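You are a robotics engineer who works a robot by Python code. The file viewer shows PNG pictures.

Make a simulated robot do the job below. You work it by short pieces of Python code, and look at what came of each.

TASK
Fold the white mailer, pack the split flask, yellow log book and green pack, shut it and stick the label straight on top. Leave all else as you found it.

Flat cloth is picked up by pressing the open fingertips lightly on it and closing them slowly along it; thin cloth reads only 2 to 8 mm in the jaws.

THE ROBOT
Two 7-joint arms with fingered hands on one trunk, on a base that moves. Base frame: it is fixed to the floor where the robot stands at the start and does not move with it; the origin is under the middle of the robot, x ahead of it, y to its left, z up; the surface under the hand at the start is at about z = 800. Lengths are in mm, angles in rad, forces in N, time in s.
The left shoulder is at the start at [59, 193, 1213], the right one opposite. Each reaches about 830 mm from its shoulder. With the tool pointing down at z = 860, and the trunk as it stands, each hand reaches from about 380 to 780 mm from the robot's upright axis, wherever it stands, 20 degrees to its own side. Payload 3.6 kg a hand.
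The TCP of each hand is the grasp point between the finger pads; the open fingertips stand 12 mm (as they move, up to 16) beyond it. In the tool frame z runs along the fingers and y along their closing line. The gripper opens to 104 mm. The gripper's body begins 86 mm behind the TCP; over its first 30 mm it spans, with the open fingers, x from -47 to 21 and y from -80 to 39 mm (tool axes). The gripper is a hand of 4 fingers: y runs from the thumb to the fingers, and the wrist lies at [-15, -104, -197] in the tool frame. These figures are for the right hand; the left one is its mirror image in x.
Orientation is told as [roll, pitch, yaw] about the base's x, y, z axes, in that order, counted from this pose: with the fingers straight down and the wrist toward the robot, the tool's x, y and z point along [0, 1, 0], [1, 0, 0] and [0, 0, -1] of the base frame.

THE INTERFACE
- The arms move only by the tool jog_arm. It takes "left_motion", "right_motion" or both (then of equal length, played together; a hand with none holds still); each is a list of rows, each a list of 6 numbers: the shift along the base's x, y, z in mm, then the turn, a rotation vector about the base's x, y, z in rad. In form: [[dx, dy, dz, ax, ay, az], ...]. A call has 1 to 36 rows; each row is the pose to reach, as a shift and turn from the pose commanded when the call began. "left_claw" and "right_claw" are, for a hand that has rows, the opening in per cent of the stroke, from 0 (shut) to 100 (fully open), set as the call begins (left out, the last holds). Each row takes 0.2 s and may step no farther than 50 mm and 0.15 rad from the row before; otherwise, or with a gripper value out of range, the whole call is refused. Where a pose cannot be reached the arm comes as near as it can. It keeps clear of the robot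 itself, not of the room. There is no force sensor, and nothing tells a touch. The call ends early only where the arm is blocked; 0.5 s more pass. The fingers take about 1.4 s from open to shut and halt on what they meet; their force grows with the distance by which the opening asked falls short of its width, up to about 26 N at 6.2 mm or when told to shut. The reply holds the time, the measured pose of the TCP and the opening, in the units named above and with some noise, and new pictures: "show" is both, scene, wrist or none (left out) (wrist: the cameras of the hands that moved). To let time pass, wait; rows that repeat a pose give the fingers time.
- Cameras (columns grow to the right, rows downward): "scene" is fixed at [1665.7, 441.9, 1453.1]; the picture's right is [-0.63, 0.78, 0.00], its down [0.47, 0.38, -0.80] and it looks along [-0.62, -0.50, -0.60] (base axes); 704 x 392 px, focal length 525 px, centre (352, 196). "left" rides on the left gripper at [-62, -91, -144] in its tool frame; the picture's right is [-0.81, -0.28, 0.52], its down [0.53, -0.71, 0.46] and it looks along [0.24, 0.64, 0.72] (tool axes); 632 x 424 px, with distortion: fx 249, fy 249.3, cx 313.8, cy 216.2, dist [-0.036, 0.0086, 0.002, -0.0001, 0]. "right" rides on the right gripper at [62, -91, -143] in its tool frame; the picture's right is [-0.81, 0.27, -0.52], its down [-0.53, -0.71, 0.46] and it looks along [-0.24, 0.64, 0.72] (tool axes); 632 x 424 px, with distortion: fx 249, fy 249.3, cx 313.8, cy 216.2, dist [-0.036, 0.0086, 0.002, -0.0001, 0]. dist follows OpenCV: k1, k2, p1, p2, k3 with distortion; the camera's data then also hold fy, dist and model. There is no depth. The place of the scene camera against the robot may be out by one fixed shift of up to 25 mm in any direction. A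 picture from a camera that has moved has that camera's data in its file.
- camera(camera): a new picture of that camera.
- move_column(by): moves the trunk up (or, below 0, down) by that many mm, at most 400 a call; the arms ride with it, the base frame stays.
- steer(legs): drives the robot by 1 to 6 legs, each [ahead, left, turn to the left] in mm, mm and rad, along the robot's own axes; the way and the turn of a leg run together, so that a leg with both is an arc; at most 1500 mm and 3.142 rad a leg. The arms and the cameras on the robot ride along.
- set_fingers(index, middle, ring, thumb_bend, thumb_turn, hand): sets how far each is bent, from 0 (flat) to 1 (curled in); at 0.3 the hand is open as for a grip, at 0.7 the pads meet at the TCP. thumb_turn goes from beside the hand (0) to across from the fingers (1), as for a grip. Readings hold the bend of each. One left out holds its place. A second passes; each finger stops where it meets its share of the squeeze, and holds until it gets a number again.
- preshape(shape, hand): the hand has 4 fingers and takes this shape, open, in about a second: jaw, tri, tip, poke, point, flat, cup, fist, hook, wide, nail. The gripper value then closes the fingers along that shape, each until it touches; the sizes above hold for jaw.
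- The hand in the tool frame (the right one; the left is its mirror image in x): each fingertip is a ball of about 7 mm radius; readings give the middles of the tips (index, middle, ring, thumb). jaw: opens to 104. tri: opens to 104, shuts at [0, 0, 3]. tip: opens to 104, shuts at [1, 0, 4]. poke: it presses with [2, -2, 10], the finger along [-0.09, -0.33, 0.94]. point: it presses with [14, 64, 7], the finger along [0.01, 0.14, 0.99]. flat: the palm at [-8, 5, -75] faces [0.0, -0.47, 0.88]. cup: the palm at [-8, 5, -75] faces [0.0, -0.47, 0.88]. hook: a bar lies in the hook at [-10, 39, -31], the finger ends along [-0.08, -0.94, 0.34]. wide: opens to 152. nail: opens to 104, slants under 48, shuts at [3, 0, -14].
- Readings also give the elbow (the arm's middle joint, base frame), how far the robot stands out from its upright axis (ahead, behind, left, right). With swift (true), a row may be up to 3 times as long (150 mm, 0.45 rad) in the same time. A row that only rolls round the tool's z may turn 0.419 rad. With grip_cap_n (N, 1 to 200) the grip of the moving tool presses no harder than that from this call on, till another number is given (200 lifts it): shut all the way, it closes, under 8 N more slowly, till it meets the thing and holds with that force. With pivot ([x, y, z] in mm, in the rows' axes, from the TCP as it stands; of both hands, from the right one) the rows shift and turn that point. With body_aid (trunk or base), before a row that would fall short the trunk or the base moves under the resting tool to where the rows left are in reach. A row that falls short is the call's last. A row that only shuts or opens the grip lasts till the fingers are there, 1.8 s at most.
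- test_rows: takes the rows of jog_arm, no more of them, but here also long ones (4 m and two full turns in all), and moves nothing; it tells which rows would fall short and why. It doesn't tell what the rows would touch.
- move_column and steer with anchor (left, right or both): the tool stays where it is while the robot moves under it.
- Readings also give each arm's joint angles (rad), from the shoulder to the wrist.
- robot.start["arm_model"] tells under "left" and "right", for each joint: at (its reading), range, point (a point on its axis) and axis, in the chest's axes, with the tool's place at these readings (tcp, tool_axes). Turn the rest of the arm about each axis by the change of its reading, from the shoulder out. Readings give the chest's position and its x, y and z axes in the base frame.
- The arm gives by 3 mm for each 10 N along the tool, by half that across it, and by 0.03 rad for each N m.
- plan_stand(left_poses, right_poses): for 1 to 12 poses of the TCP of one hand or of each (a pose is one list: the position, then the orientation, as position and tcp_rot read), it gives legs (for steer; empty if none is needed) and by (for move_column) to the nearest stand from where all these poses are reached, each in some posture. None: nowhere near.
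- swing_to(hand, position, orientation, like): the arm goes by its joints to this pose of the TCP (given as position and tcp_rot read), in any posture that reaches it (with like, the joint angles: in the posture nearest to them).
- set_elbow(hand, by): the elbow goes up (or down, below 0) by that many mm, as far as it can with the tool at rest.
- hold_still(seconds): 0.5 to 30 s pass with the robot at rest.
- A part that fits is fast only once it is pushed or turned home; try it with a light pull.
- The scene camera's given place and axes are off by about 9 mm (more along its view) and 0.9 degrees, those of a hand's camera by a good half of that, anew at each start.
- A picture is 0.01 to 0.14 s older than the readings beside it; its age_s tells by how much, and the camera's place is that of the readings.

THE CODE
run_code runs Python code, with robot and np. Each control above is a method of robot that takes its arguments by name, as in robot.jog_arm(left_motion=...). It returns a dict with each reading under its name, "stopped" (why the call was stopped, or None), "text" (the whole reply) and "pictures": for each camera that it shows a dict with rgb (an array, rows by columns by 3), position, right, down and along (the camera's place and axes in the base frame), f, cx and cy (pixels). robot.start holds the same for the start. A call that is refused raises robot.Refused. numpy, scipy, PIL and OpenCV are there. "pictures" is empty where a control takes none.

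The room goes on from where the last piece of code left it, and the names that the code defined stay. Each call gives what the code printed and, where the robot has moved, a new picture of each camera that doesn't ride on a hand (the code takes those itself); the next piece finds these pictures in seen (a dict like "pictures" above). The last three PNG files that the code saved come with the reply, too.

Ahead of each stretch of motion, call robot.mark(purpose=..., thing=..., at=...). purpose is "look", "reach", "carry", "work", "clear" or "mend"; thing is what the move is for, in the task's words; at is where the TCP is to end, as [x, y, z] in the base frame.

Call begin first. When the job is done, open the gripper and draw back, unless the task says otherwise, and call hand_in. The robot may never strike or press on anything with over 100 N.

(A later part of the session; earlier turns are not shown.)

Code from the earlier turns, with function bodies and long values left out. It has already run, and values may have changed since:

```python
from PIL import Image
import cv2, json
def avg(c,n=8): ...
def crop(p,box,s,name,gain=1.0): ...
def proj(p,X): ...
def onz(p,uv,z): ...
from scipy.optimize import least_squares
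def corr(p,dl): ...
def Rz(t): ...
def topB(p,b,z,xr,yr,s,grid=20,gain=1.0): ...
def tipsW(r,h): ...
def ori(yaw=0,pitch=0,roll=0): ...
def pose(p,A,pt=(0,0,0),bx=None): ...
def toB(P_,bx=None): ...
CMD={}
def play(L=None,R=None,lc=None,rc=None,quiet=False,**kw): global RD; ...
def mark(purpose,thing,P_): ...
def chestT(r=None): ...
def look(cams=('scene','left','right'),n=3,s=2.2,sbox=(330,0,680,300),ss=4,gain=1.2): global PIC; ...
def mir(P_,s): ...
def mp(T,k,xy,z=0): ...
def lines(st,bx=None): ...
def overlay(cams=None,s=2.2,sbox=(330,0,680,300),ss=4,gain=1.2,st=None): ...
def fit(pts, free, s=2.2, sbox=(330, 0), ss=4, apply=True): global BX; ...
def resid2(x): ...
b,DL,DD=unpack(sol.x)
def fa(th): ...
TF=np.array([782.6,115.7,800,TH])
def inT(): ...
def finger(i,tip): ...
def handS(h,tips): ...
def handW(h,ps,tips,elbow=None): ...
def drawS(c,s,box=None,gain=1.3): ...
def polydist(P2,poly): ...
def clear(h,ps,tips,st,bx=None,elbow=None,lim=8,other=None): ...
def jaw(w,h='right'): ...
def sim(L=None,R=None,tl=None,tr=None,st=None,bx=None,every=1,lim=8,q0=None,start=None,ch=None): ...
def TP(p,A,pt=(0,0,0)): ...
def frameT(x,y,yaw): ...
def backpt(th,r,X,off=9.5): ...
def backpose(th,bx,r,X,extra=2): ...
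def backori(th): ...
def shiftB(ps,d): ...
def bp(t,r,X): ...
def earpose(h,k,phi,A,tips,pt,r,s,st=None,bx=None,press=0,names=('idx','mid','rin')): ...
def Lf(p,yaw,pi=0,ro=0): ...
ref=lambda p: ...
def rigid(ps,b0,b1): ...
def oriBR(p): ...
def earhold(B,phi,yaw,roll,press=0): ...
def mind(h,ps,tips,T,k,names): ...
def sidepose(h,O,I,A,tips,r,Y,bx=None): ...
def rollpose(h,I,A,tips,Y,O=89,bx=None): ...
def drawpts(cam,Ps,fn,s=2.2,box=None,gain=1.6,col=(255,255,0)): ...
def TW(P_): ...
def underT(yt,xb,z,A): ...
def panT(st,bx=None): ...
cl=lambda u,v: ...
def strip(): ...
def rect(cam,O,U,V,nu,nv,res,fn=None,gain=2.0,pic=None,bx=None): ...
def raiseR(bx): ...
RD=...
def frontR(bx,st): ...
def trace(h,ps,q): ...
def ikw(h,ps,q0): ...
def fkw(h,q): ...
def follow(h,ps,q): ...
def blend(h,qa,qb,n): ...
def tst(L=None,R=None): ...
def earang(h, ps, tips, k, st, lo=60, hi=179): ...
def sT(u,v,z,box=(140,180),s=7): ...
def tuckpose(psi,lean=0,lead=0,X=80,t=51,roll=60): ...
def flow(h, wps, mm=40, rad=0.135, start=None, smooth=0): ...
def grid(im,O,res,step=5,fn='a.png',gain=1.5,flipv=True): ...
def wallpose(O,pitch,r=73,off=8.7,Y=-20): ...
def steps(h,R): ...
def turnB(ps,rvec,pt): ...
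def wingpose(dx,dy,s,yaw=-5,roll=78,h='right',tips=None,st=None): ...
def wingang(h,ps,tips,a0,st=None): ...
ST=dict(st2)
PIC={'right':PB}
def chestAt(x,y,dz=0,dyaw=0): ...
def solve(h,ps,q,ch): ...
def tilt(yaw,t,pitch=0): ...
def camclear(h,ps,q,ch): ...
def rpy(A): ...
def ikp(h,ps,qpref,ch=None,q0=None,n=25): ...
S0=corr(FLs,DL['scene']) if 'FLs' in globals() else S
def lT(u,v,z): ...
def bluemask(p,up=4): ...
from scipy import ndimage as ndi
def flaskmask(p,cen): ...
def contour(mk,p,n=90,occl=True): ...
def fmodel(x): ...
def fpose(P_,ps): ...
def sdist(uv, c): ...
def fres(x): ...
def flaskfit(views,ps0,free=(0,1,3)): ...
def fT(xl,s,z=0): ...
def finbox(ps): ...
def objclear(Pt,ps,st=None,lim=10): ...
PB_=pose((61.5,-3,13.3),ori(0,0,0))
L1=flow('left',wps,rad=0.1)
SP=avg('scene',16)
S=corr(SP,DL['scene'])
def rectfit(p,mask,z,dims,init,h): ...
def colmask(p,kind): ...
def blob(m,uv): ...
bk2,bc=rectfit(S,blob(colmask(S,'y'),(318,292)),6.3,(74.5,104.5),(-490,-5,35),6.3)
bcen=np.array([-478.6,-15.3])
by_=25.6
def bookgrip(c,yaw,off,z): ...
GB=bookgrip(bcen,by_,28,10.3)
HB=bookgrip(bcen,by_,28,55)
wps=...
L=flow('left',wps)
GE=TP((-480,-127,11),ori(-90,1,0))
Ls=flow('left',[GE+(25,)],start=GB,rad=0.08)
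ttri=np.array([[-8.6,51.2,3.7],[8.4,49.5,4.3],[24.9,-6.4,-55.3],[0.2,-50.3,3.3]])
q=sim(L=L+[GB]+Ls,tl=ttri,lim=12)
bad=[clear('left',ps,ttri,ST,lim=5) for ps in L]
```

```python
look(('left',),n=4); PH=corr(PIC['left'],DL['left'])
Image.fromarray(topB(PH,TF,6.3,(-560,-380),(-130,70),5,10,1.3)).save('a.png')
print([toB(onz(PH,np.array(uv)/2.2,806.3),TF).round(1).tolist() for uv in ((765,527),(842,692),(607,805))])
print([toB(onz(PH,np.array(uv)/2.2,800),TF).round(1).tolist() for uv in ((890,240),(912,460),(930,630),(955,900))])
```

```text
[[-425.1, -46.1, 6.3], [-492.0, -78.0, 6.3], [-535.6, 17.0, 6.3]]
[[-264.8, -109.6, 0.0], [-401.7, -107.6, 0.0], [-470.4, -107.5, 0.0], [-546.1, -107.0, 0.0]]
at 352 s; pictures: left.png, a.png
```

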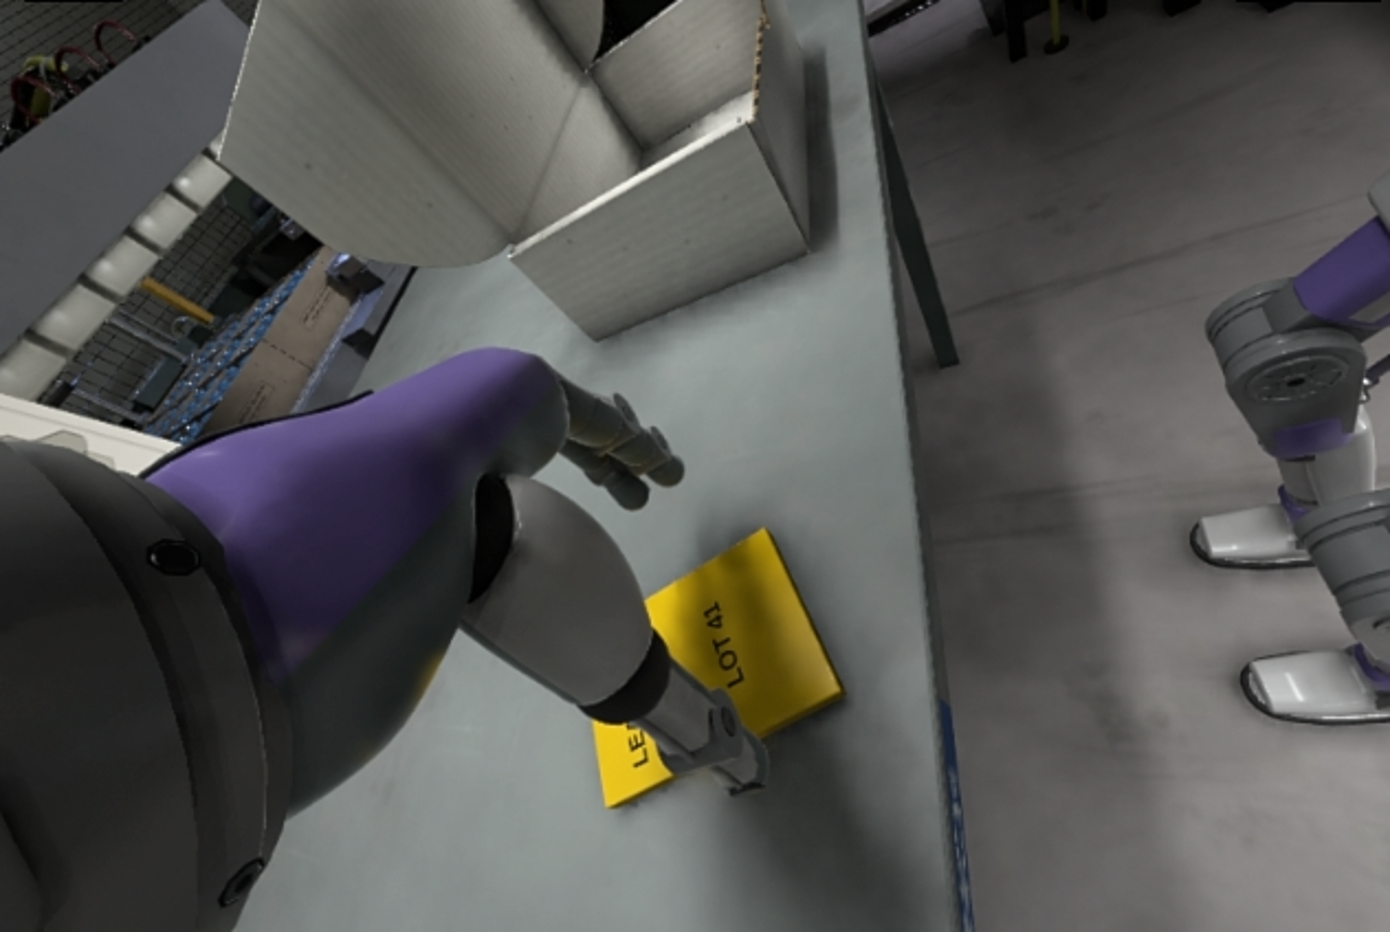

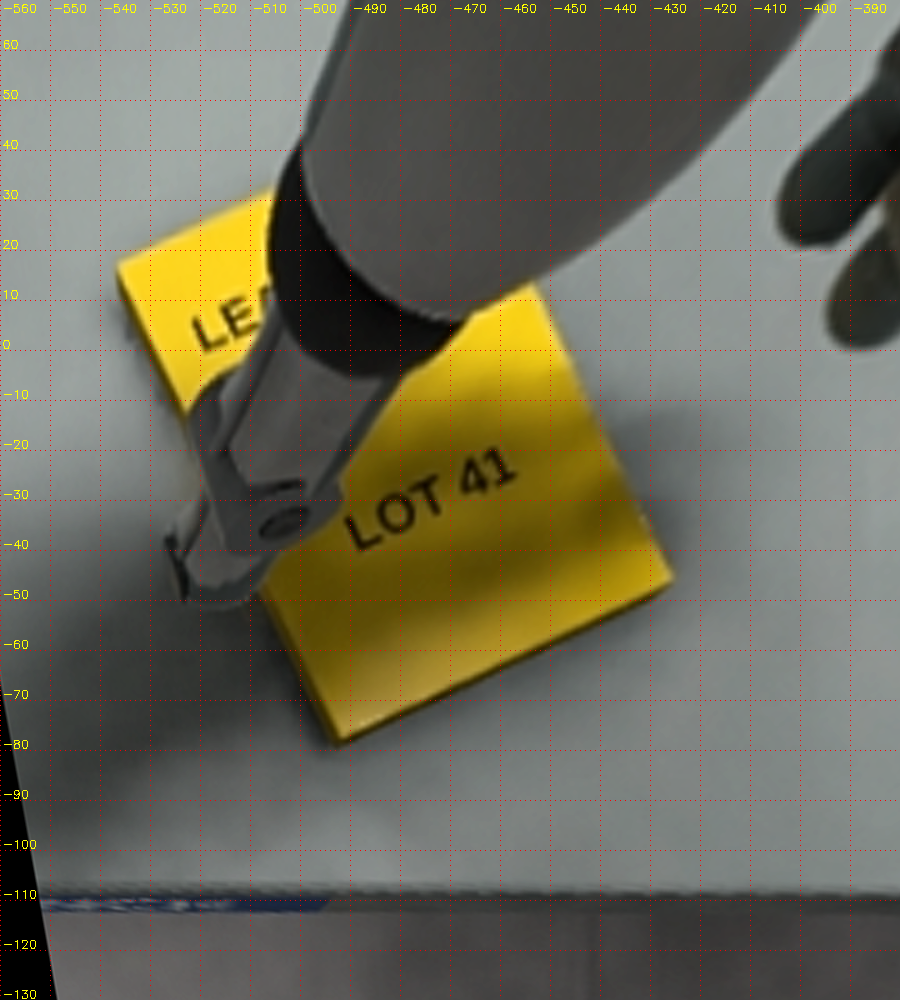

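```python
bcen=np.array([-480.2,-14.6]); by_=25.3
GB=bookgrip(bcen,by_,28,10.3)
GE=TP((-482,-126,11.2),ori(-90,1,0))
mark('mend','yellow log book',GE)
L=flow('left',[shiftB(GB,(0,0,16))+(30,),GB+(9,)])
ok=play(L,lc=86,quiet=True); print(toB(tipsW(RD,'left'),TF).round(1).tolist())
if ok:
    ok=play([CMD['left']],lc=0,grip_cap_n=6); print(RD['left_fingertips'])
if ok and 66<RD['left_gripper_width']<78:
    Ls=flow('left',[GE+(16,)],rad=0.08); print(len(Ls))
    ok=play(Ls); print(RD['left_fingertips'],toB(tipsW(RD,'left'),TF).round(1).tolist())
look(('left',),n=4); PH=corr(PIC['left'],DL['left'])
Image.fromarray(topB(PH,TF,6.3,(-560,-400),(-180,-20),6,10,1.3)).save('a.png')
```

```text
[[-417.0, -26.8, 8.3], [-423.9, -11.4, 7.9], [-485.9, -21.8, 66.4], [-513.2, -62.3, 6.4]]
left tcp [-347.2  -49.4   12.4] err [-0.1 -0.8  2.1] [-4.  1. -3.] w 73.1 bend [0.41, 0.43, 0.95, 0.42, 0.99] elbow [-608. -278.  347.]
   tips [[-302.7, -40.7, 9.2], [-312.4, -24.7, 9.1], [-365.0, -29.3, 67.2], [-388.3, -66.8, 9.1]] q [ 1.48  1.25 -1.65  1.9   1.69 -0.52 -0.74]
right tcp [ 305.2 -117.4  150.5] err [ 0.1  0.  -0.1] [0. 0. 0.] w 47.3 bend [0.52, 0.52, 0.52, 0.52, 1.0] elbow [ 249. -491.  176.]
   tips [[288.7, -92.1, 155.7], [305.7, -84.9, 157.1], [321.5, -80.2, 160.0], [315.4, -144.7, 138.1]] q [ 0.02  0.58  0.91  2.05  1.43 -1.35 -0.67]
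t 354.3 stopped None chest [-132. -418.  420.] {"left joints allow a turn about the tool's z of": [2.967, 0.0]}
[[-9.6, 44.2, 3.9], [8.9, 41.6, 3.9], [25.4, -7.6, -55.0], [0.3, -44.7, 2.6]]
6
left tcp [-364.  -133.3   11.9] err [-0.5  0.9  0.7] [11. -2. -2.] w 70.0 bend [0.42, 0.43, 1.0, 0.43, 0.99] elbow [-620. -312.  360.]
   tips [[-321.1, -142.9, 8.9], [-322.1, -125.7, 8.9], [-370.3, -109.8, 76.0], [-407.3, -131.4, 7.7]] q [ 1.42  1.37 -1.66  1.99  1.93 -0.71 -1.35]
right tcp [ 305.1 -117.4  150.5] err [ 0.   0.  -0.1] [0. 0. 0.] w 47.3 bend [0.52, 0.52, 0.52, 0.52, 1.0] elbow [ 249. -492.  179.]
   tips [[288.6, -92.1, 155.7], [305.6, -85.0, 157.1], [321.4, -80.2, 160.0], [315.3, -144.8, 138.1]] q [ 0.02  0.58  0.91  2.05  1.42 -1.35 -0.67]
t 355.9 stopped None chest [-132. -418.  421.] {"left joints allow a turn about the tool's z of": [3.316, -0.349]}
[[-8.3, 43.1, 3.7], [8.9, 41.6, 3.9], [24.0, -5.9, -64.0], [0.4, -43.4, 3.4]] [[-439.4, -133.4, 8.9], [-440.9, -116.2, 8.9], [-489.6, -101.8, 76.0], [-525.9, -124.6, 7.7]]
at 356 s; pictures: scene, left.png, a.png
```

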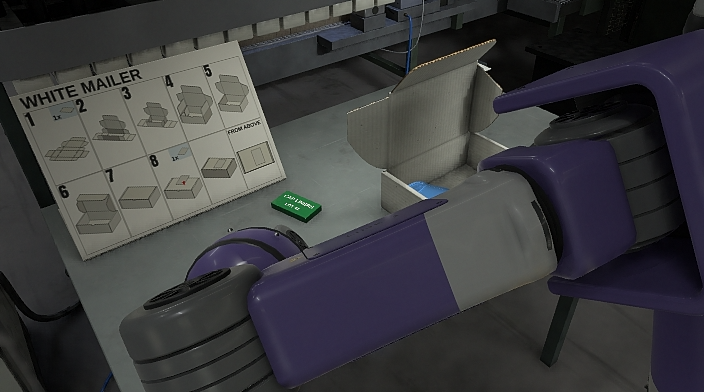

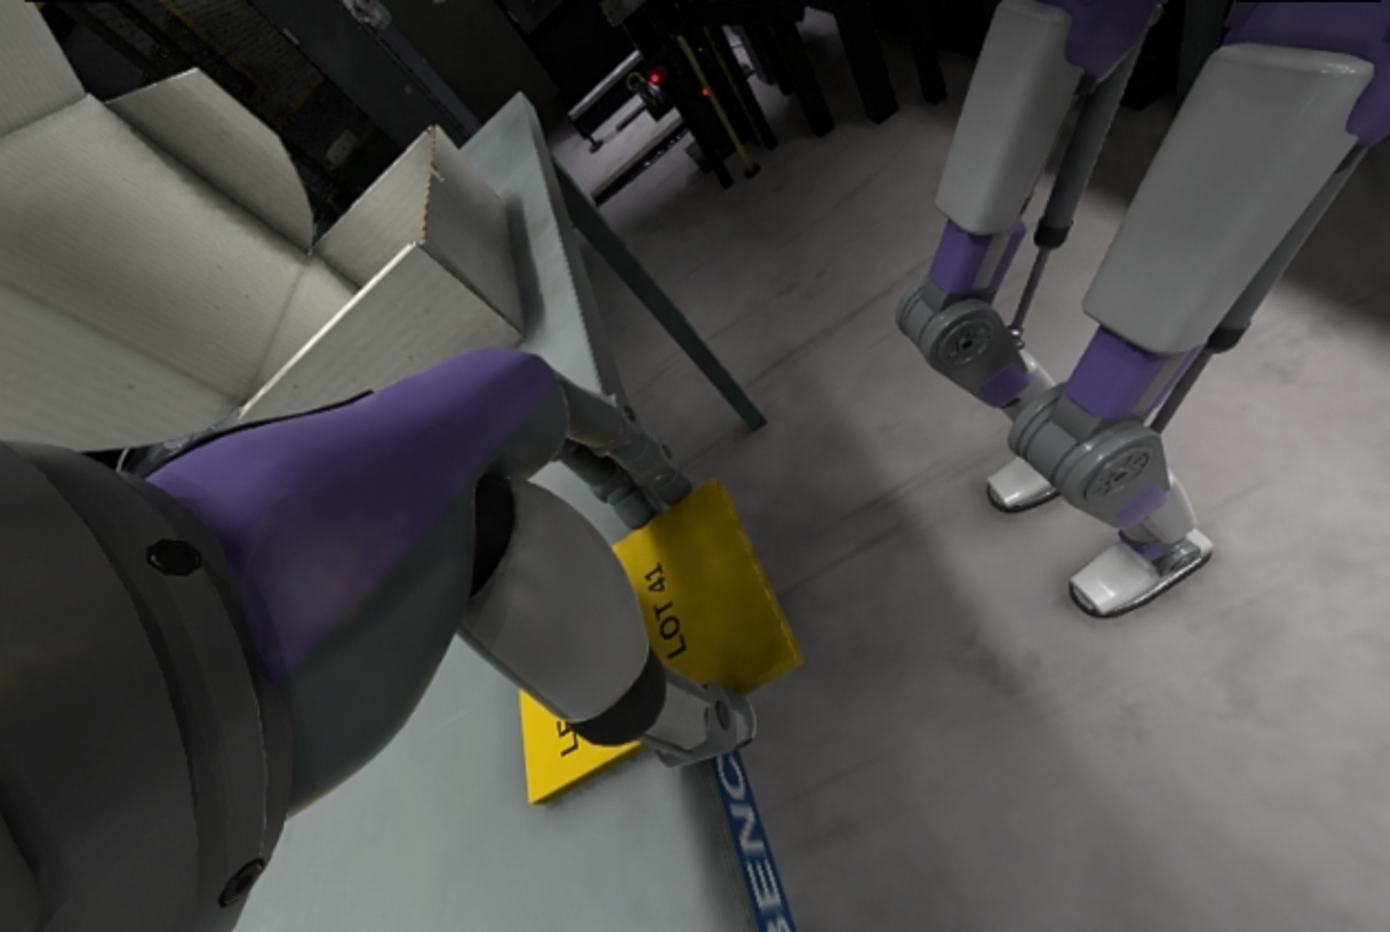

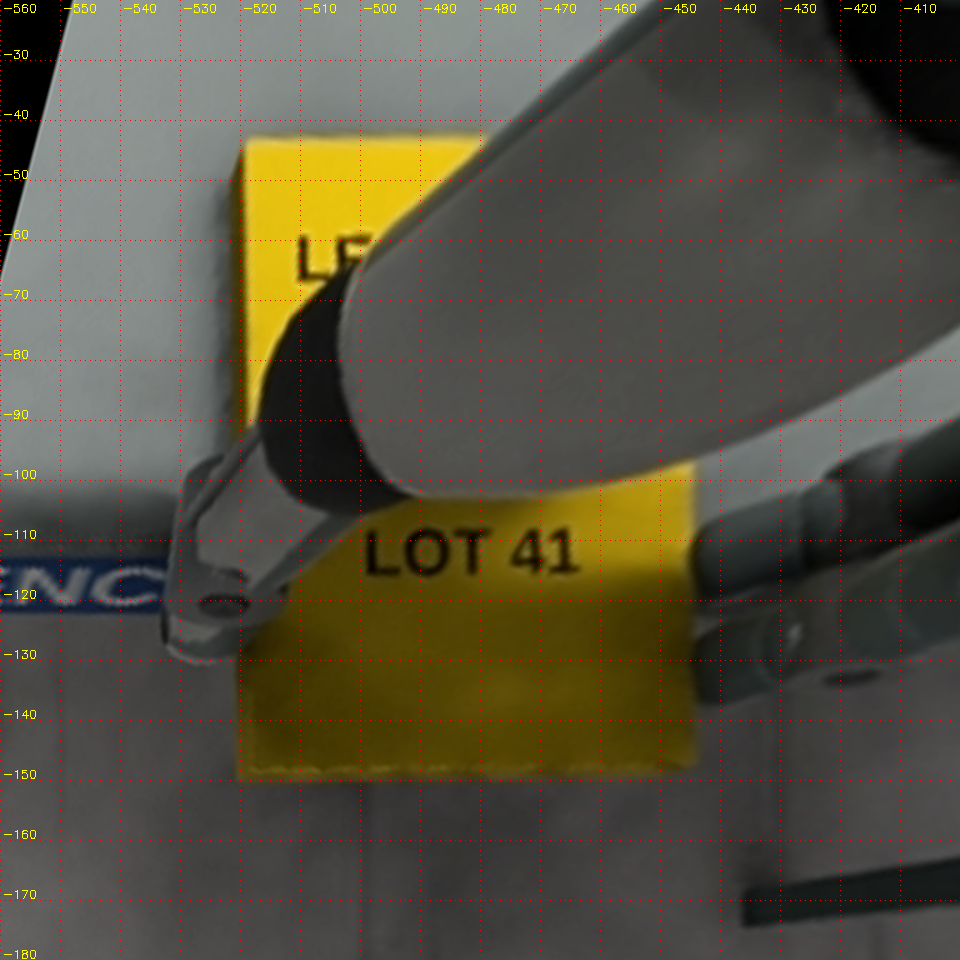

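```python
GD=TP((-482,-128.5,3.0),ori(-90,0,0))
L=[CMD['left'],CMD['left'],TP((-482,-128.5,8),ori(-90,0.5,0)),GD]
mark('mend','yellow log book',GD)
ok=play(L,lc=82); print(toB(tipsW(RD,'left'),TF).round(1).tolist())
if ok:
    ok=play([CMD['left']],lc=0,grip_cap_n=10); print(RD['left_fingertips'],toB(tipsW(RD,'left'),TF).round(1).tolist())
look(('left',),n=4); PH=corr(PIC['left'],DL['left'])
```

```text
left tcp [-363.  -136.5    3.8] err [0.6 0.2 0.8] [ 1. -5. -1.] w 84.3 bend [0.37, 0.38, 0.95, 0.38, 0.98] elbow [-620. -307.  358.]
   tips [[-312.4, -147.2, 0.0], [-313.5, -129.3, -0.5], [-369.7, -111.1, 59.8], [-414.2, -134.7, 0.7]] q [ 1.41  1.35 -1.67  1.99  1.89 -0.7  -1.32]
right tcp [ 305.2 -117.3  150.4] err [ 0.1  0.1 -0.2] [0. 0. 0.] w 47.3 bend [0.52, 0.52, 0.52, 0.52, 1.0] elbow [ 249. -492.  179.]
   tips [[288.7, -92.0, 155.6], [305.7, -84.8, 157.0], [321.4, -80.1, 159.9], [315.3, -144.6, 138.0]] q [ 0.02  0.58  0.91  2.05  1.42 -1.35 -0.67]
t 357.9 stopped None chest [-132. -418.  421.] {"left joints allow a turn about the tool's z of": [3.316, -0.349]}
[[-430.5, -137.5, 0.0], [-432.2, -119.6, -0.5], [-489.0, -103.1, 59.8], [-532.7, -128.1, 0.7]]
left tcp [-362.9 -136.2    4. ] err [0.6 0.5 1. ] [ 3. -5. -1.] w 68.3 bend [0.43, 0.43, 0.96, 0.44, 0.99] elbow [-620. -307.  358.]
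   tips [[-321.0, -145.9, 0.2], [-320.5, -128.2, -0.2], [-369.4, -110.6, 61.5], [-406.0, -135.1, 0.2]] q [ 1.41  1.35 -1.67  1.99  1.89 -0.7  -1.32]
right tcp [ 305.2 -117.3  150.5] err [ 0.1  0.1 -0.1] [0. 0. 0.] w 47.3 bend [0.52, 0.52, 0.52, 0.52, 1.0] elbow [ 249. -492.  179.]
   tips [[288.7, -92.0, 155.7], [305.7, -84.8, 157.1], [321.4, -80.1, 160.0], [315.3, -144.6, 138.1]] q [ 0.02  0.58  0.91  2.05  1.42 -1.35 -0.67]
t 359.0 stopped None chest [-132. -418.  421.] {"left joints allow a turn about the tool's z of": [3.316, -0.349]}
[[-8.4, 42.2, 4.0], [9.3, 42.1, 4.4], [25.6, -7.0, -57.5], [-0.2, -43.1, 3.6]] [[-439.2, -136.4, 0.2], [-439.3, -118.7, -0.2], [-488.7, -102.6, 61.5], [-524.5, -128.2, 0.2]]
at 359 s; pictures: scene, left.png
```

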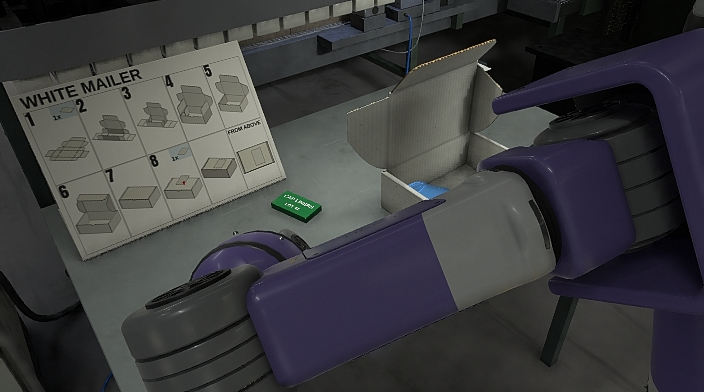

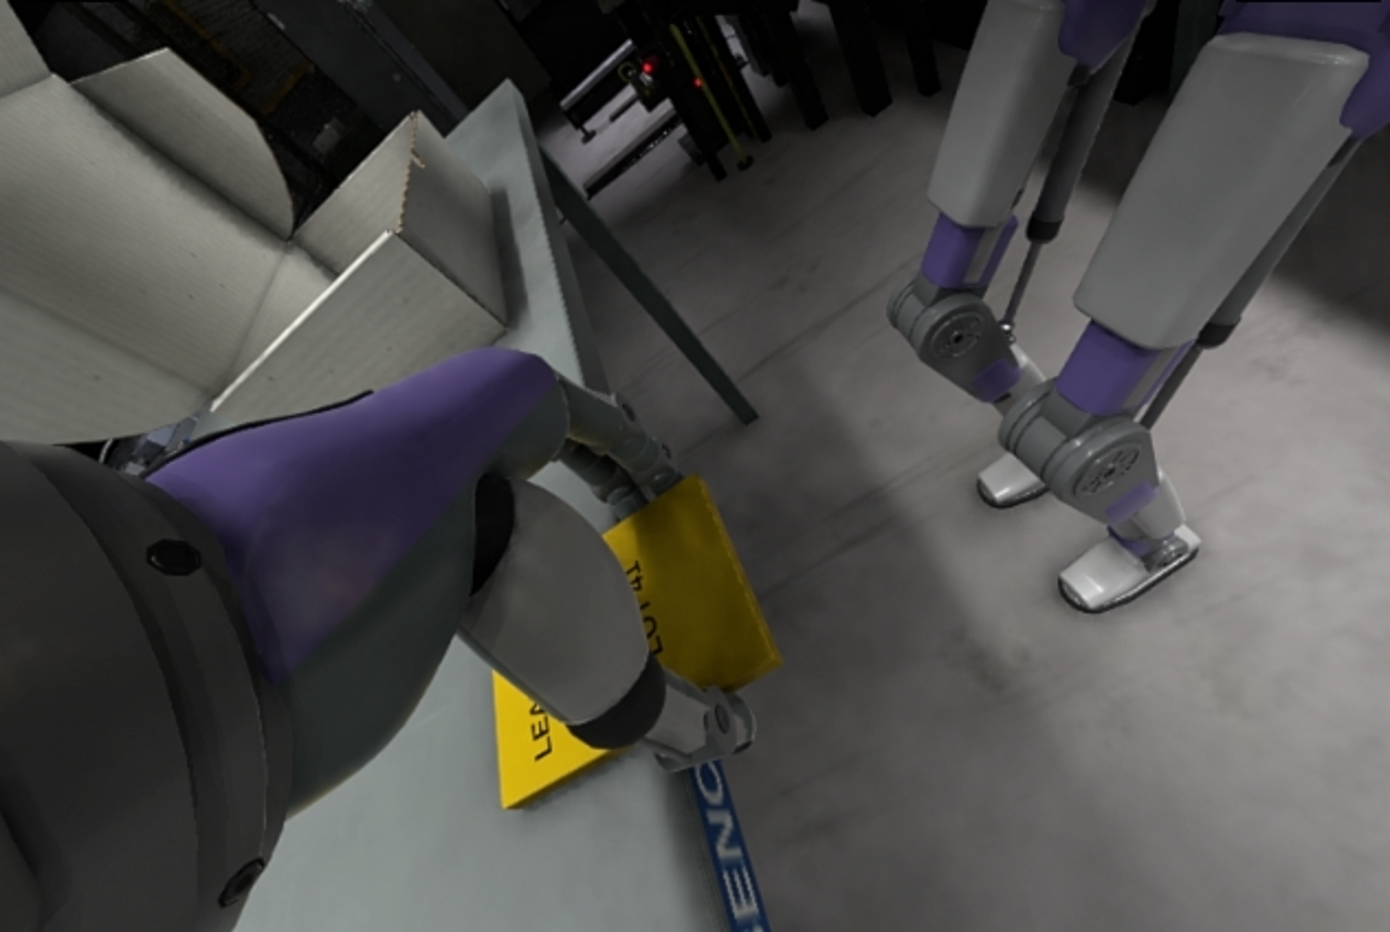

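```python
BT=np.array([[x,y,z] for x in np.linspace(-20,85,8) for y in np.linspace(-37.3,37.3,6) for z in (-2.3,4.0)])
A9=ori(-90,0,0)
PB_=pose((50,-45,14.2),A9)
L0_=flow('left',[TP((-482,-128,13),A9)+(5,),TP((-480,-112,32),A9)+(12,),TP((-470,-85,48),A9)+(17,)])
wps=[pose((-270,-55,108),A9)+(30,),pose((-170,-46,122),A9)+(36,),pose((10,-45,118),A9)+(36,),pose((44,-45,100),A9)+(22,),pose((50,-45,55),A9)+(22,)]
L1=flow('left',wps,start=L0_[-1]); L2_=flow('left',[pose((50,-45,26),A9)+(16,),PB_+(6,)],start=L1[-1])
print(len(L0_),len(L1),len(L2_),tst(L0_+L1+L2_))
q=sim(L=L0_+L1+L2_,tl=ttri,lim=14,every=1)
for i,ps in enumerate(L0_+L1+L2_): print(i,objclear(BT,ps,lim=16),end='; ')
mark('carry','yellow log book',PB_)
ok=play(L0_); print(RD['left_fingertips'])
look(('left',),n=3)
```

```text
7 16 4 every row is in reach
0  L q4=2.0 q6=-0.7 {table: mid6:4}
1  L q4=2.0 q6=-0.7 {table: mid6:6}
2  L q4=2.0 q6=-0.7 {table: mid6:8}
3  L q4=2.0 q6=-0.8 {table: th6:14}
4  L q4=2.0 q6=-0.8 {}
5  L q4=2.0 q6=-0.8 {}
6  L q4=2.0 q6=-0.8 {}
7  L q4=2.0 q6=-0.9 {}
8  L q4=2.0 q6=-0.9 {}
9  L q4=2.0 q6=-0.9 {}
10  L q4=2.0 q6=-0.9 {}
11  L q4=2.0 q6=-0.9 {}
12  L q4=2.0 q6=-0.9 {}
13  L q4=2.0 q6=-0.9 {}
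14  L q4=1.9 q6=-0.9 {}
15  L q4=1.9 q6=-0.9 {}
16  L q4=1.8 q6=-0.9 {}
17  L q4=1.8 q6=-0.9 {}
18  L q4=1.7 q6=-0.9 {}
19  L q4=1.6 q6=-0.8 {}
20  L q4=1.6 q6=-0.8 {}
21  L q4=1.5 q6=-0.8 {EFr: mid4:8i, Or: mid4:11i, Ir: mid4:6o}
22  L q4=1.5 q6=-0.8 {EFr: mid3:4i, Or: mid3:7i, Ir: mid3:2o}
23  L q4=1.5 q6=-0.7 {EFr: mid2:3i, Or: mid2:6i, Ir: mid2:1o}
24  L q4=1.4 q6=-0.7 {base: th6:9i, EFr: mid2:3i, Or: mid2:6i, Ir: mid2:1o, table: th6:12}
25  L q4=1.4 q6=-0.7 {base: th6:3i, EFr: mid2:3i, Or: mid2:6i, Ir: mid2:1o, table: th6:6}
26  L q4=1.4 q6=-0.7 {base: th6:-2i, EFr: mid2:3i, Or: mid2:6i, Ir: mid2:1o, table: th6:0}
0 {}; 1 {}; 2 {}; 3 {}; 4 {}; 5 {}; 6 {}; 7 {}; 8 {}; 9 {}; 10 {}; 11 {}; 12 {}; 13 {}; 14 {}; 15 {}; 16 {}; 17 {}; 18 {}; 19 {}; 20 {}; 21 {}; 22 {}; 23 {}; 24 {}; 25 {'base': 13}; 26 {'base': 8}; left tcp [-350.1  -93.1   49.3] err [0.1 0.5 1.3] [ 1. -5.  1.] w 68.2 bend [0.44, 0.44, 1.0, 0.44, 0.99] elbow [-615. -287.  363.]
   tips [[-308.9, -103.0, 45.9], [-308.7, -85.4, 45.3], [-355.8, -67.8, 114.8], [-393.2, -92.0, 45.5]] q [ 1.51  1.3  -1.58  1.96  1.92 -0.84 -1.21]
right tcp [ 305.2 -117.3  150.5] err [ 0.1  0.1 -0.1] [0. 0. 0.] w 47.3 bend [0.52, 0.52, 0.52, 0.52, 1.0] elbow [ 249. -492.  179.]
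   tips [[288.7, -92.0, 155.7], [305.7, -84.8, 157.1], [321.4, -80.1, 160.0], [315.3, -144.6, 138.1]] q [ 0.02  0.58  0.91  2.05  1.42 -1.35 -0.67]
t 360.9 stopped None chest [-132. -418.  421.] {"left joints allow a turn about the tool's z of": [2.793, -0.524]}
[[-8.7, 41.5, 3.6], [8.9, 41.2, 4.2], [25.1, -6.1, -65.5], [-0.2, -43.1, 3.6]]
at 361 s; pictures: scene, left.png
```

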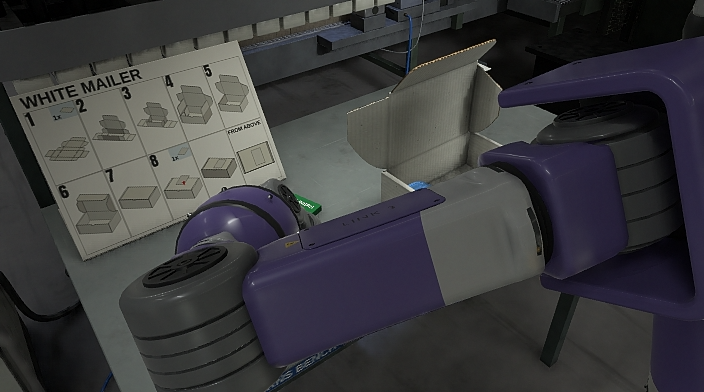

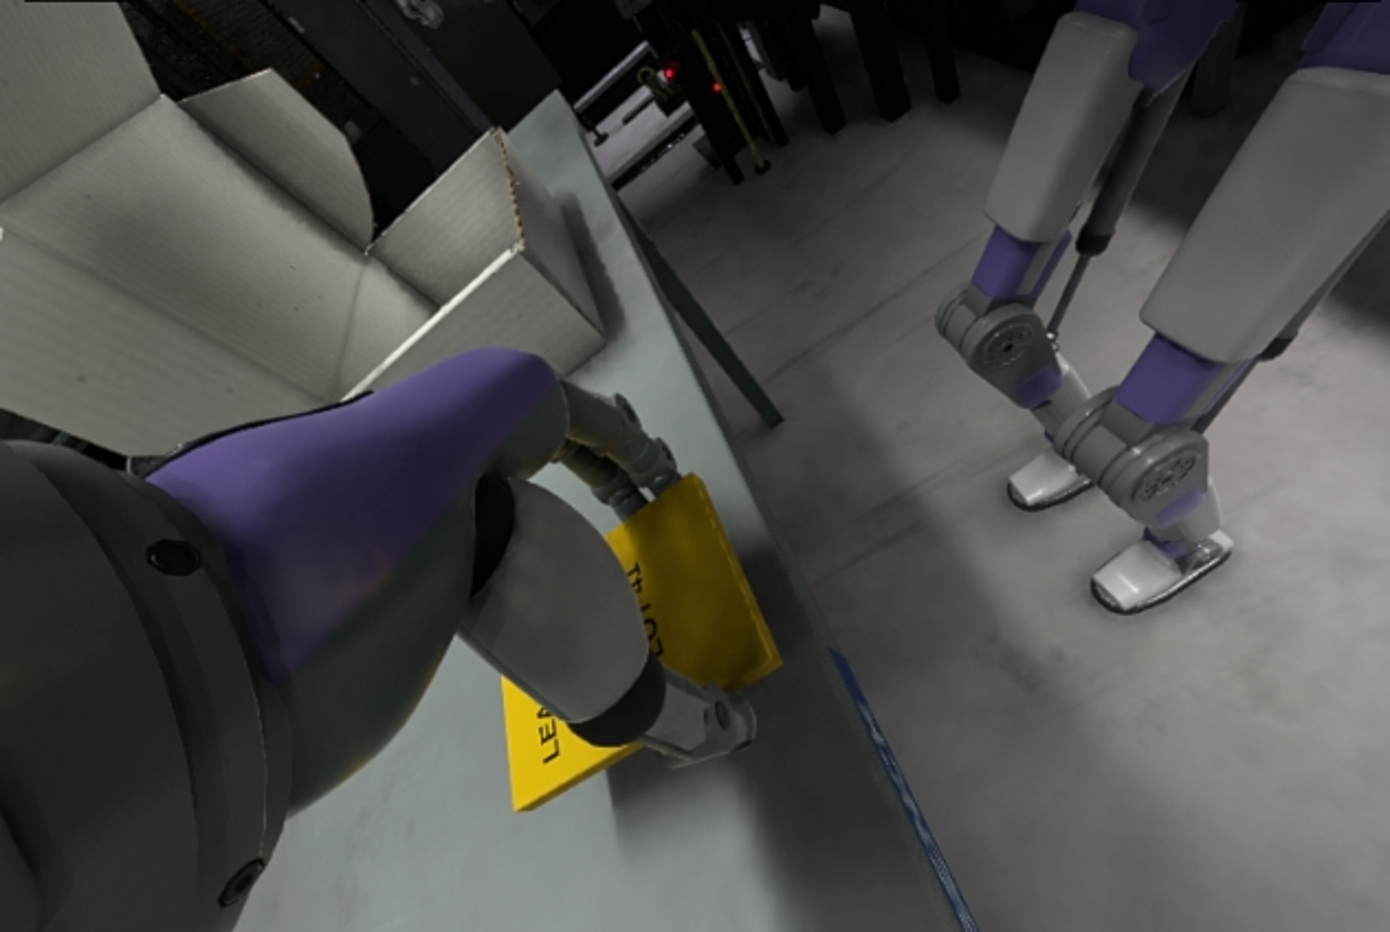

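```python
AT=tilt(-90,5)
wps=[pose((-265,-58,115),AT)+(32,),pose((-170,-46,132),AT)+(42,),pose((0,-45,126),AT)+(42,),pose((42,-45,104),AT)+(26,),pose((47,-45,66),tilt(-90,4))+(24,)]
L1=flow('left',wps); print(len(L1),tst(L1))
bad=[clear('left',ps,RD['left_fingertips'],ST,lim=4) for ps in L1]; print(bad)
if not any(bad):
    ok=play(L1); print(RD['left_fingertips'])
    look(('left','right'),n=3)
```

```text
14 every row is in reach
[{}, {}, {}, {}, {}, {}, {}, {}, {}, {}, {}, {}, {}, {}]
left tcp [ 47.7 -43.1  66.4] err [0.7 1.9 0.4] [ 8. -5. -5.] w 68.2 bend [0.44, 0.44, 1.0, 0.44, 0.99] elbow [-338.  -98.  310.]
   tips [[89.1, -51.7, 62.3], [88.9, -34.1, 63.1], [41.3, -23.2, 133.6], [4.6, -42.8, 62.6]] q [ 1.67  0.17 -1.66  1.57  1.25 -0.78 -0.13]
right tcp [ 305.3 -117.3  150.6] err [0.2 0.1 0. ] [0. 0. 0.] w 47.3 bend [0.52, 0.52, 0.52, 0.52, 1.0] elbow [ 249. -492.  179.]
   tips [[288.8, -92.0, 155.8], [305.8, -84.8, 157.2], [321.5, -80.1, 160.1], [315.4, -144.6, 138.2]] q [ 0.02  0.58  0.91  2.05  1.42 -1.35 -0.67]
t 364.2 stopped None chest [-132. -418.  421.] {"left joints allow a turn about the tool's z of": [1.396, -2.443]}
[[-8.7, 41.5, 3.6], [8.9, 41.2, 4.2], [25.1, -6.1, -65.5], [-0.2, -43.1, 3.6]]
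at 364 s; pictures: scene, left.png, right.png
```

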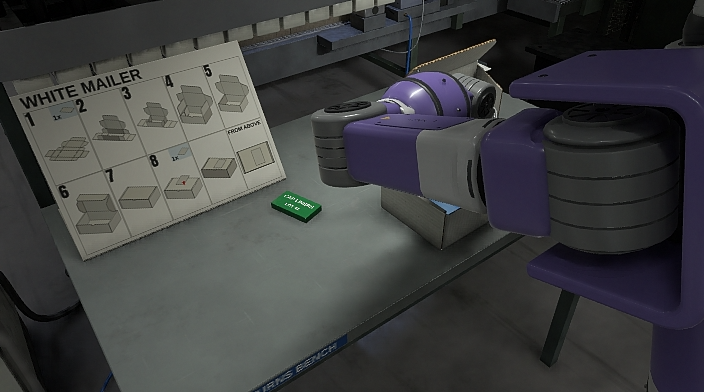

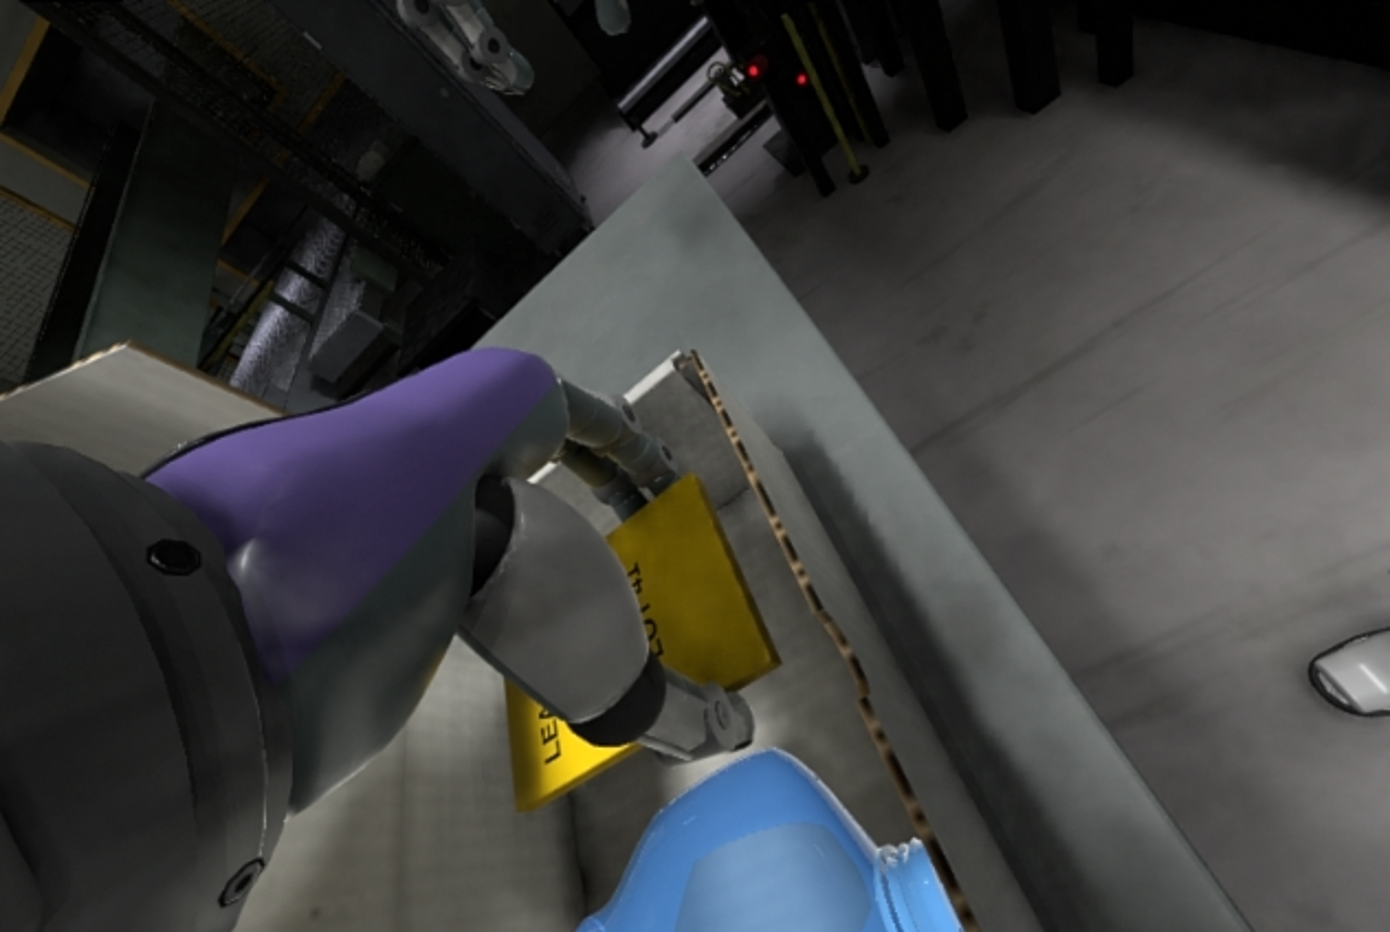

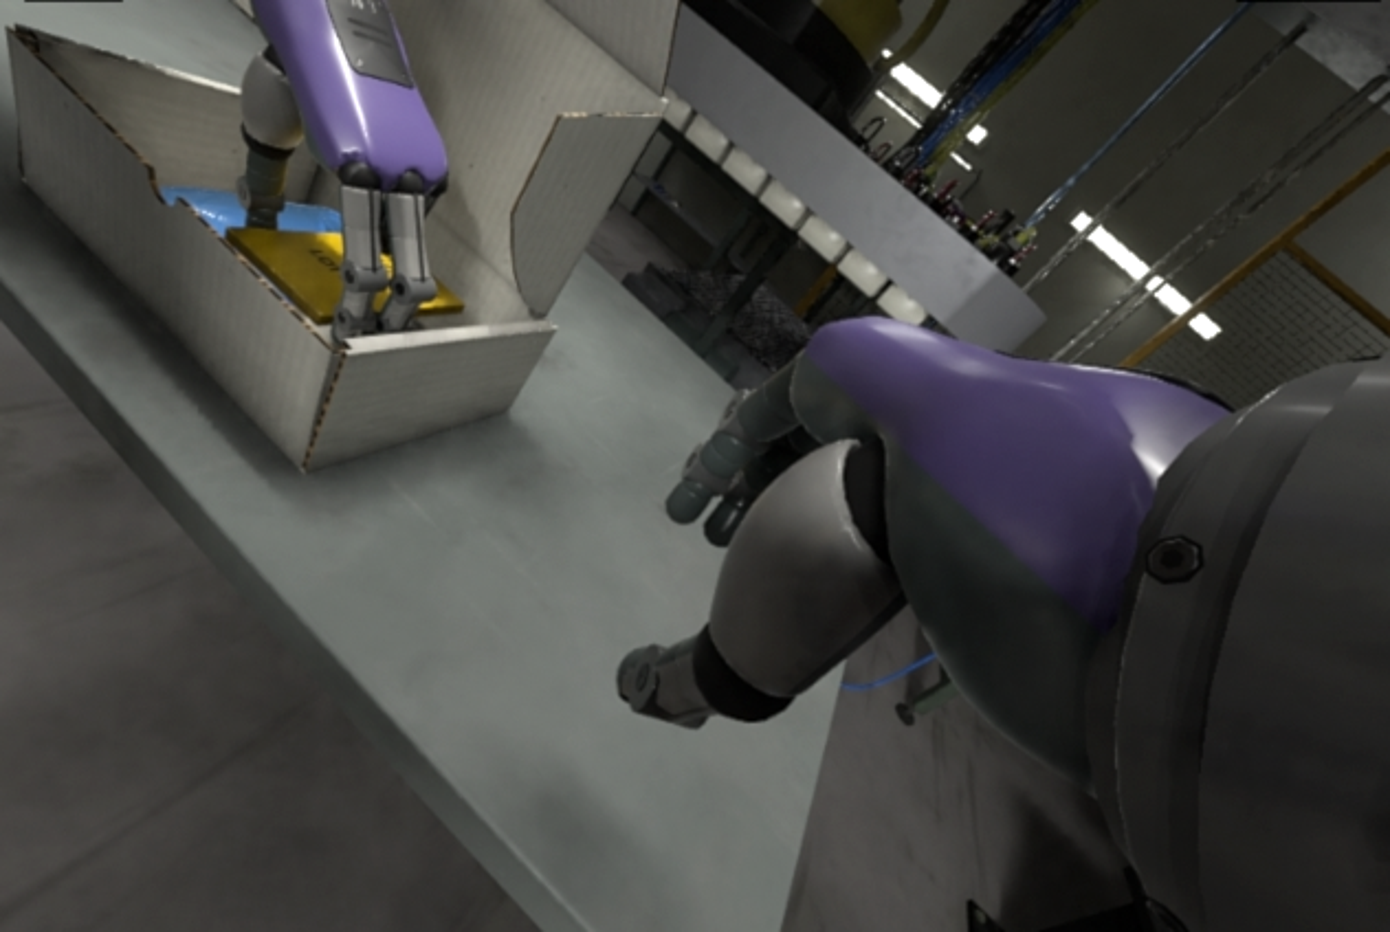

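```python
PB_=pose((47,-46,13.8),A9)
L2_=flow('left',[pose((47,-46,26),tilt(-90,1))+(18,),PB_+(6,)])
gcen=np.array([-388.7,198.6]); gy=17.7
AG=ori(-90+gy,0,8)
GG=TP((gcen[0],gcen[1],12.3),AG); HG=TP((gcen[0]-3,gcen[1]-6,58),AG)
Lb=flow('left',[pose((44,-45,60),A9)+(30,),pose((36,-44,112),tilt(-90,4))+(40,)],start=PB_)
Lc=flow('left',[pose((-60,-38,126),tilt(-88,7))+(46,),pose((-190,-20,122),tilt(-84,8))+(46,),pose((-275,55,104),tilt(-78,9))+(46,),HG+(42,)],start=Lb[-1])
print(len(Lb),len(Lc),tst(L2_+Lb+Lc+[GG]))
t84=np.array([[-8.6,50.5,3.7],[8.4,49.5,4.3],[24.9,-6.4,-55.3],[0.2,-50.3,3.3]])
q=sim(L=L2_+Lb+Lc+[GG],tl=t84,lim=12); print(q['left'].round(2),camclear('left',GG,q['left'],chestT())[0])
mark('carry','yellow log book',PB_)
ok=play(L2_)
look(('left',),n=2)
```

```text
3 11 every row is in reach
0  L q4=1.5 q6=-0.8 {EFr: mid2:6i, Or: mid2:9i, Ir: mid2:4o}
1  L q4=1.5 q6=-0.7 {EFr: mid2:6i, Or: mid2:9i, Ir: mid2:4o}
2  L q4=1.5 q6=-0.7 {base: th6:8i, EFr: mid2:6i, Or: mid2:9i, Ir: mid2:4o, table: th6:10}
3  L q4=1.4 q6=-0.7 {base: th6:2i, EFr: mid2:6i, Or: mid2:9i, Ir: mid2:4o, table: th6:5}
4  L q4=1.4 q6=-0.7 {base: th6:-3i, EFr: mid2:6i, Or: mid2:9i, Ir: mid2:4o, table: th6:-0}
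5  L q4=1.5 q6=-0.8 {EFr: mid2:8i, Or: mid2:11i, Ir: mid2:6o}
6  L q4=1.6 q6=-0.8 {Ir: mid4:11o}
7  L q4=1.7 q6=-0.8 {}
8  L q4=1.8 q6=-0.8 {}
9  L q4=1.9 q6=-0.8 {}
10  L q4=2.0 q6=-0.8 {}
11  L q4=2.0 q6=-0.8 {}
12  L q4=2.0 q6=-0.8 {}
13  L q4=2.0 q6=-0.7 {}
14  L q4=1.8 q6=-0.7 {}
15  L q4=1.7 q6=-0.7 {}
16  L q4=1.5 q6=-0.8 {}
17  L q4=1.3 q6=-0.8 {}
18  L q4=1.0 q6=-0.9 {}
19  L q4=0.8 q6=-0.8 {table: th6:-2}
[ 1.59  0.45 -1.47  0.77  1.97 -0.84 -1.29] 16
left tcp [ 47.2 -45.4  15.9] err [0.2 0.6 2.1] [ 4. -2. -4.] w 68.2 bend [0.44, 0.44, 1.0, 0.44, 0.99] elbow [-325. -109.  282.]
   tips [[88.7, -54.2, 12.3], [88.5, -36.6, 11.8], [41.1, -20.5, 81.5], [4.1, -45.4, 12.2]] q [ 1.57  0.13 -1.67  1.41  1.34 -0.74 -0.28]
right tcp [ 305.1 -117.3  150.5] err [-0.   0.1 -0.1] [0. 0. 0.] w 47.3 bend [0.52, 0.52, 0.52, 0.52, 1.0] elbow [ 249. -492.  179.]
   tips [[288.6, -92.0, 155.7], [305.6, -84.9, 157.1], [321.3, -80.1, 160.0], [315.2, -144.7, 138.1]] q [ 0.02  0.58  0.91  2.05  1.42 -1.35 -0.67]
t 365.8 stopped None chest [-132. -418.  421.] {"left joints allow a turn about the tool's z of": [1.047, -2.269]}
at 366 s; pictures: scene, left.png
```

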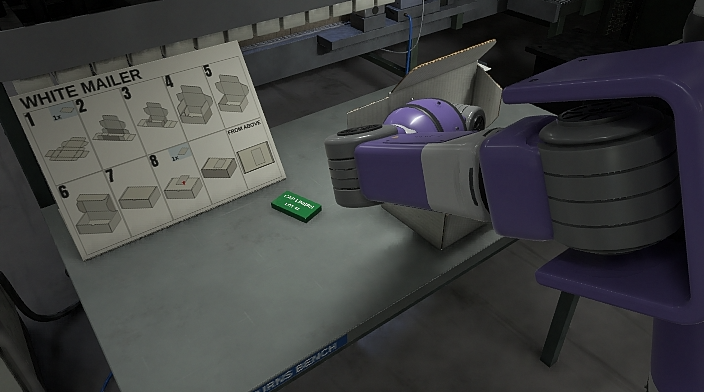

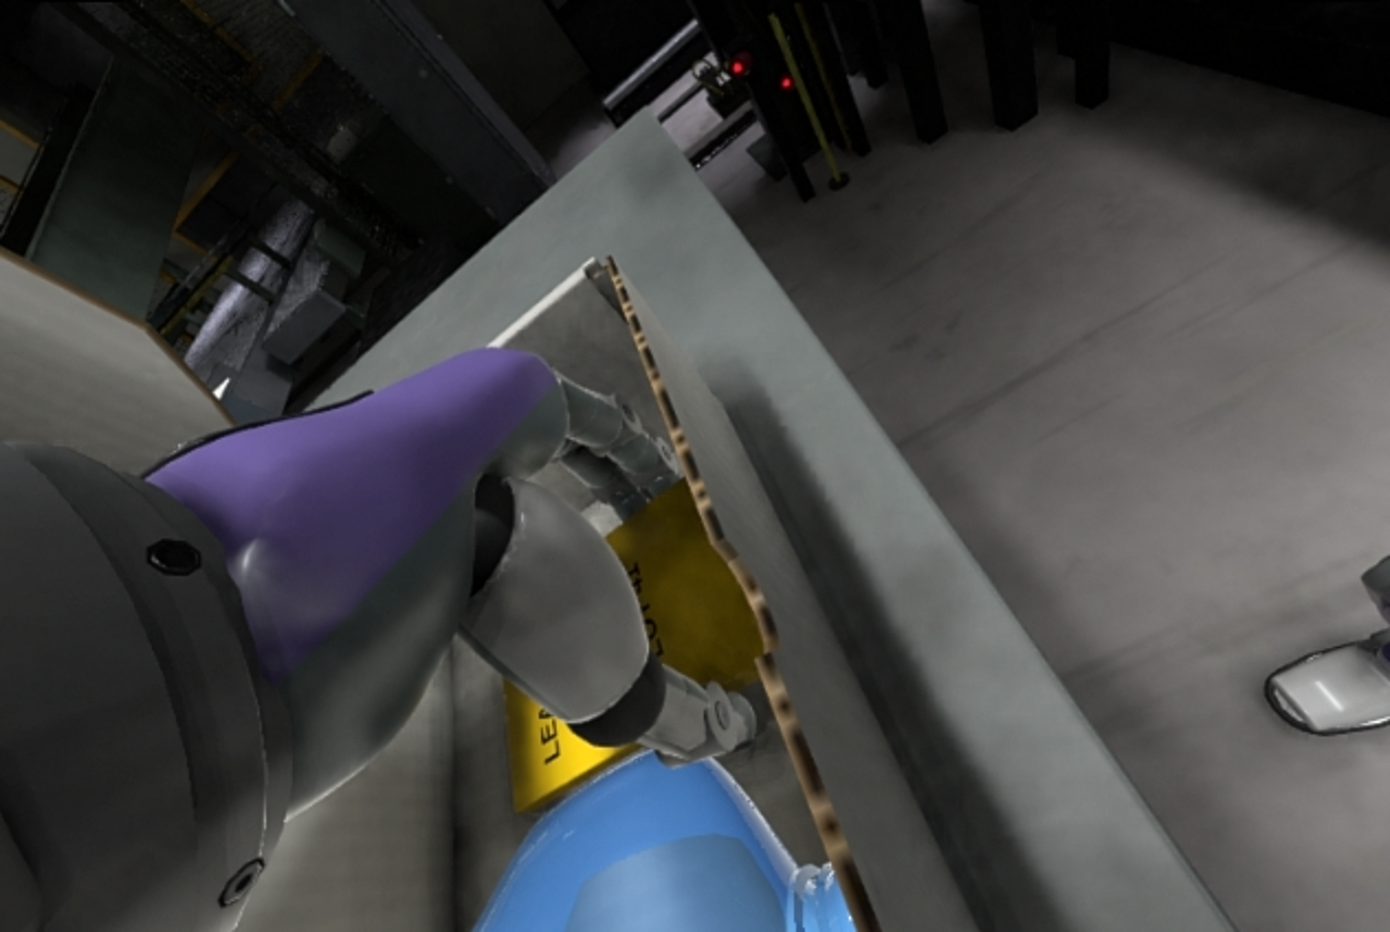

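```python
mark('clear','yellow log book',Lb[-1])
ok=play([shiftB(PB_,(0,0,-1))]*2,lc=80,quiet=True); print(RD['left_gripper_width'])
if ok: ok=play(Lb,quiet=True)
if ok:
    BKP=avg('left',2); BKR=avg('right',2)
    mark('reach','green pack',GG)
    ok=play(Lc,lc=66)
    look(('left',),n=3); crop(BKP,(0,0,632,424),2.2,'a.png',1.3)
    PH=corr(PIC['left'],DL['left'])
    Image.fromarray(topB(PH,TF,12,(-460,-320),(130,270),6,10,1.3)).save('b.png')
```

```text
73.6
left tcp [-263.1  180.5   59.6] err [ 0.3 -1.   1.6] [-3. -2. -7.] w 68.5 bend [0.44, 0.43, 0.95, 0.44, 0.99] elbow [-457. -122.  324.]
   tips [[-221.9, 184.6, 54.8], [-224.4, 201.7, 57.0], [-274.9, 195.6, 118.5], [-303.3, 169.5, 57.4]] q [ 1.66  0.56 -1.46  0.97  1.9  -0.88 -1.14]
right tcp [ 305.3 -117.1  150.4] err [ 0.2  0.3 -0.2] [0. 0. 0.] w 47.3 bend [0.52, 0.52, 0.52, 0.52, 1.0] elbow [ 249. -492.  179.]
   tips [[288.9, -91.8, 155.6], [305.9, -84.7, 157.0], [321.6, -80.0, 159.9], [315.5, -144.5, 138.0]] q [ 0.02  0.58  0.91  2.05  1.42 -1.35 -0.67]
t 370.5 stopped None chest [-132. -418.  421.] {"left joints allow a turn about the tool's z of": [0.349, -0.349]}
at 370 s; pictures: scene, left.png, a.png, b.png
```

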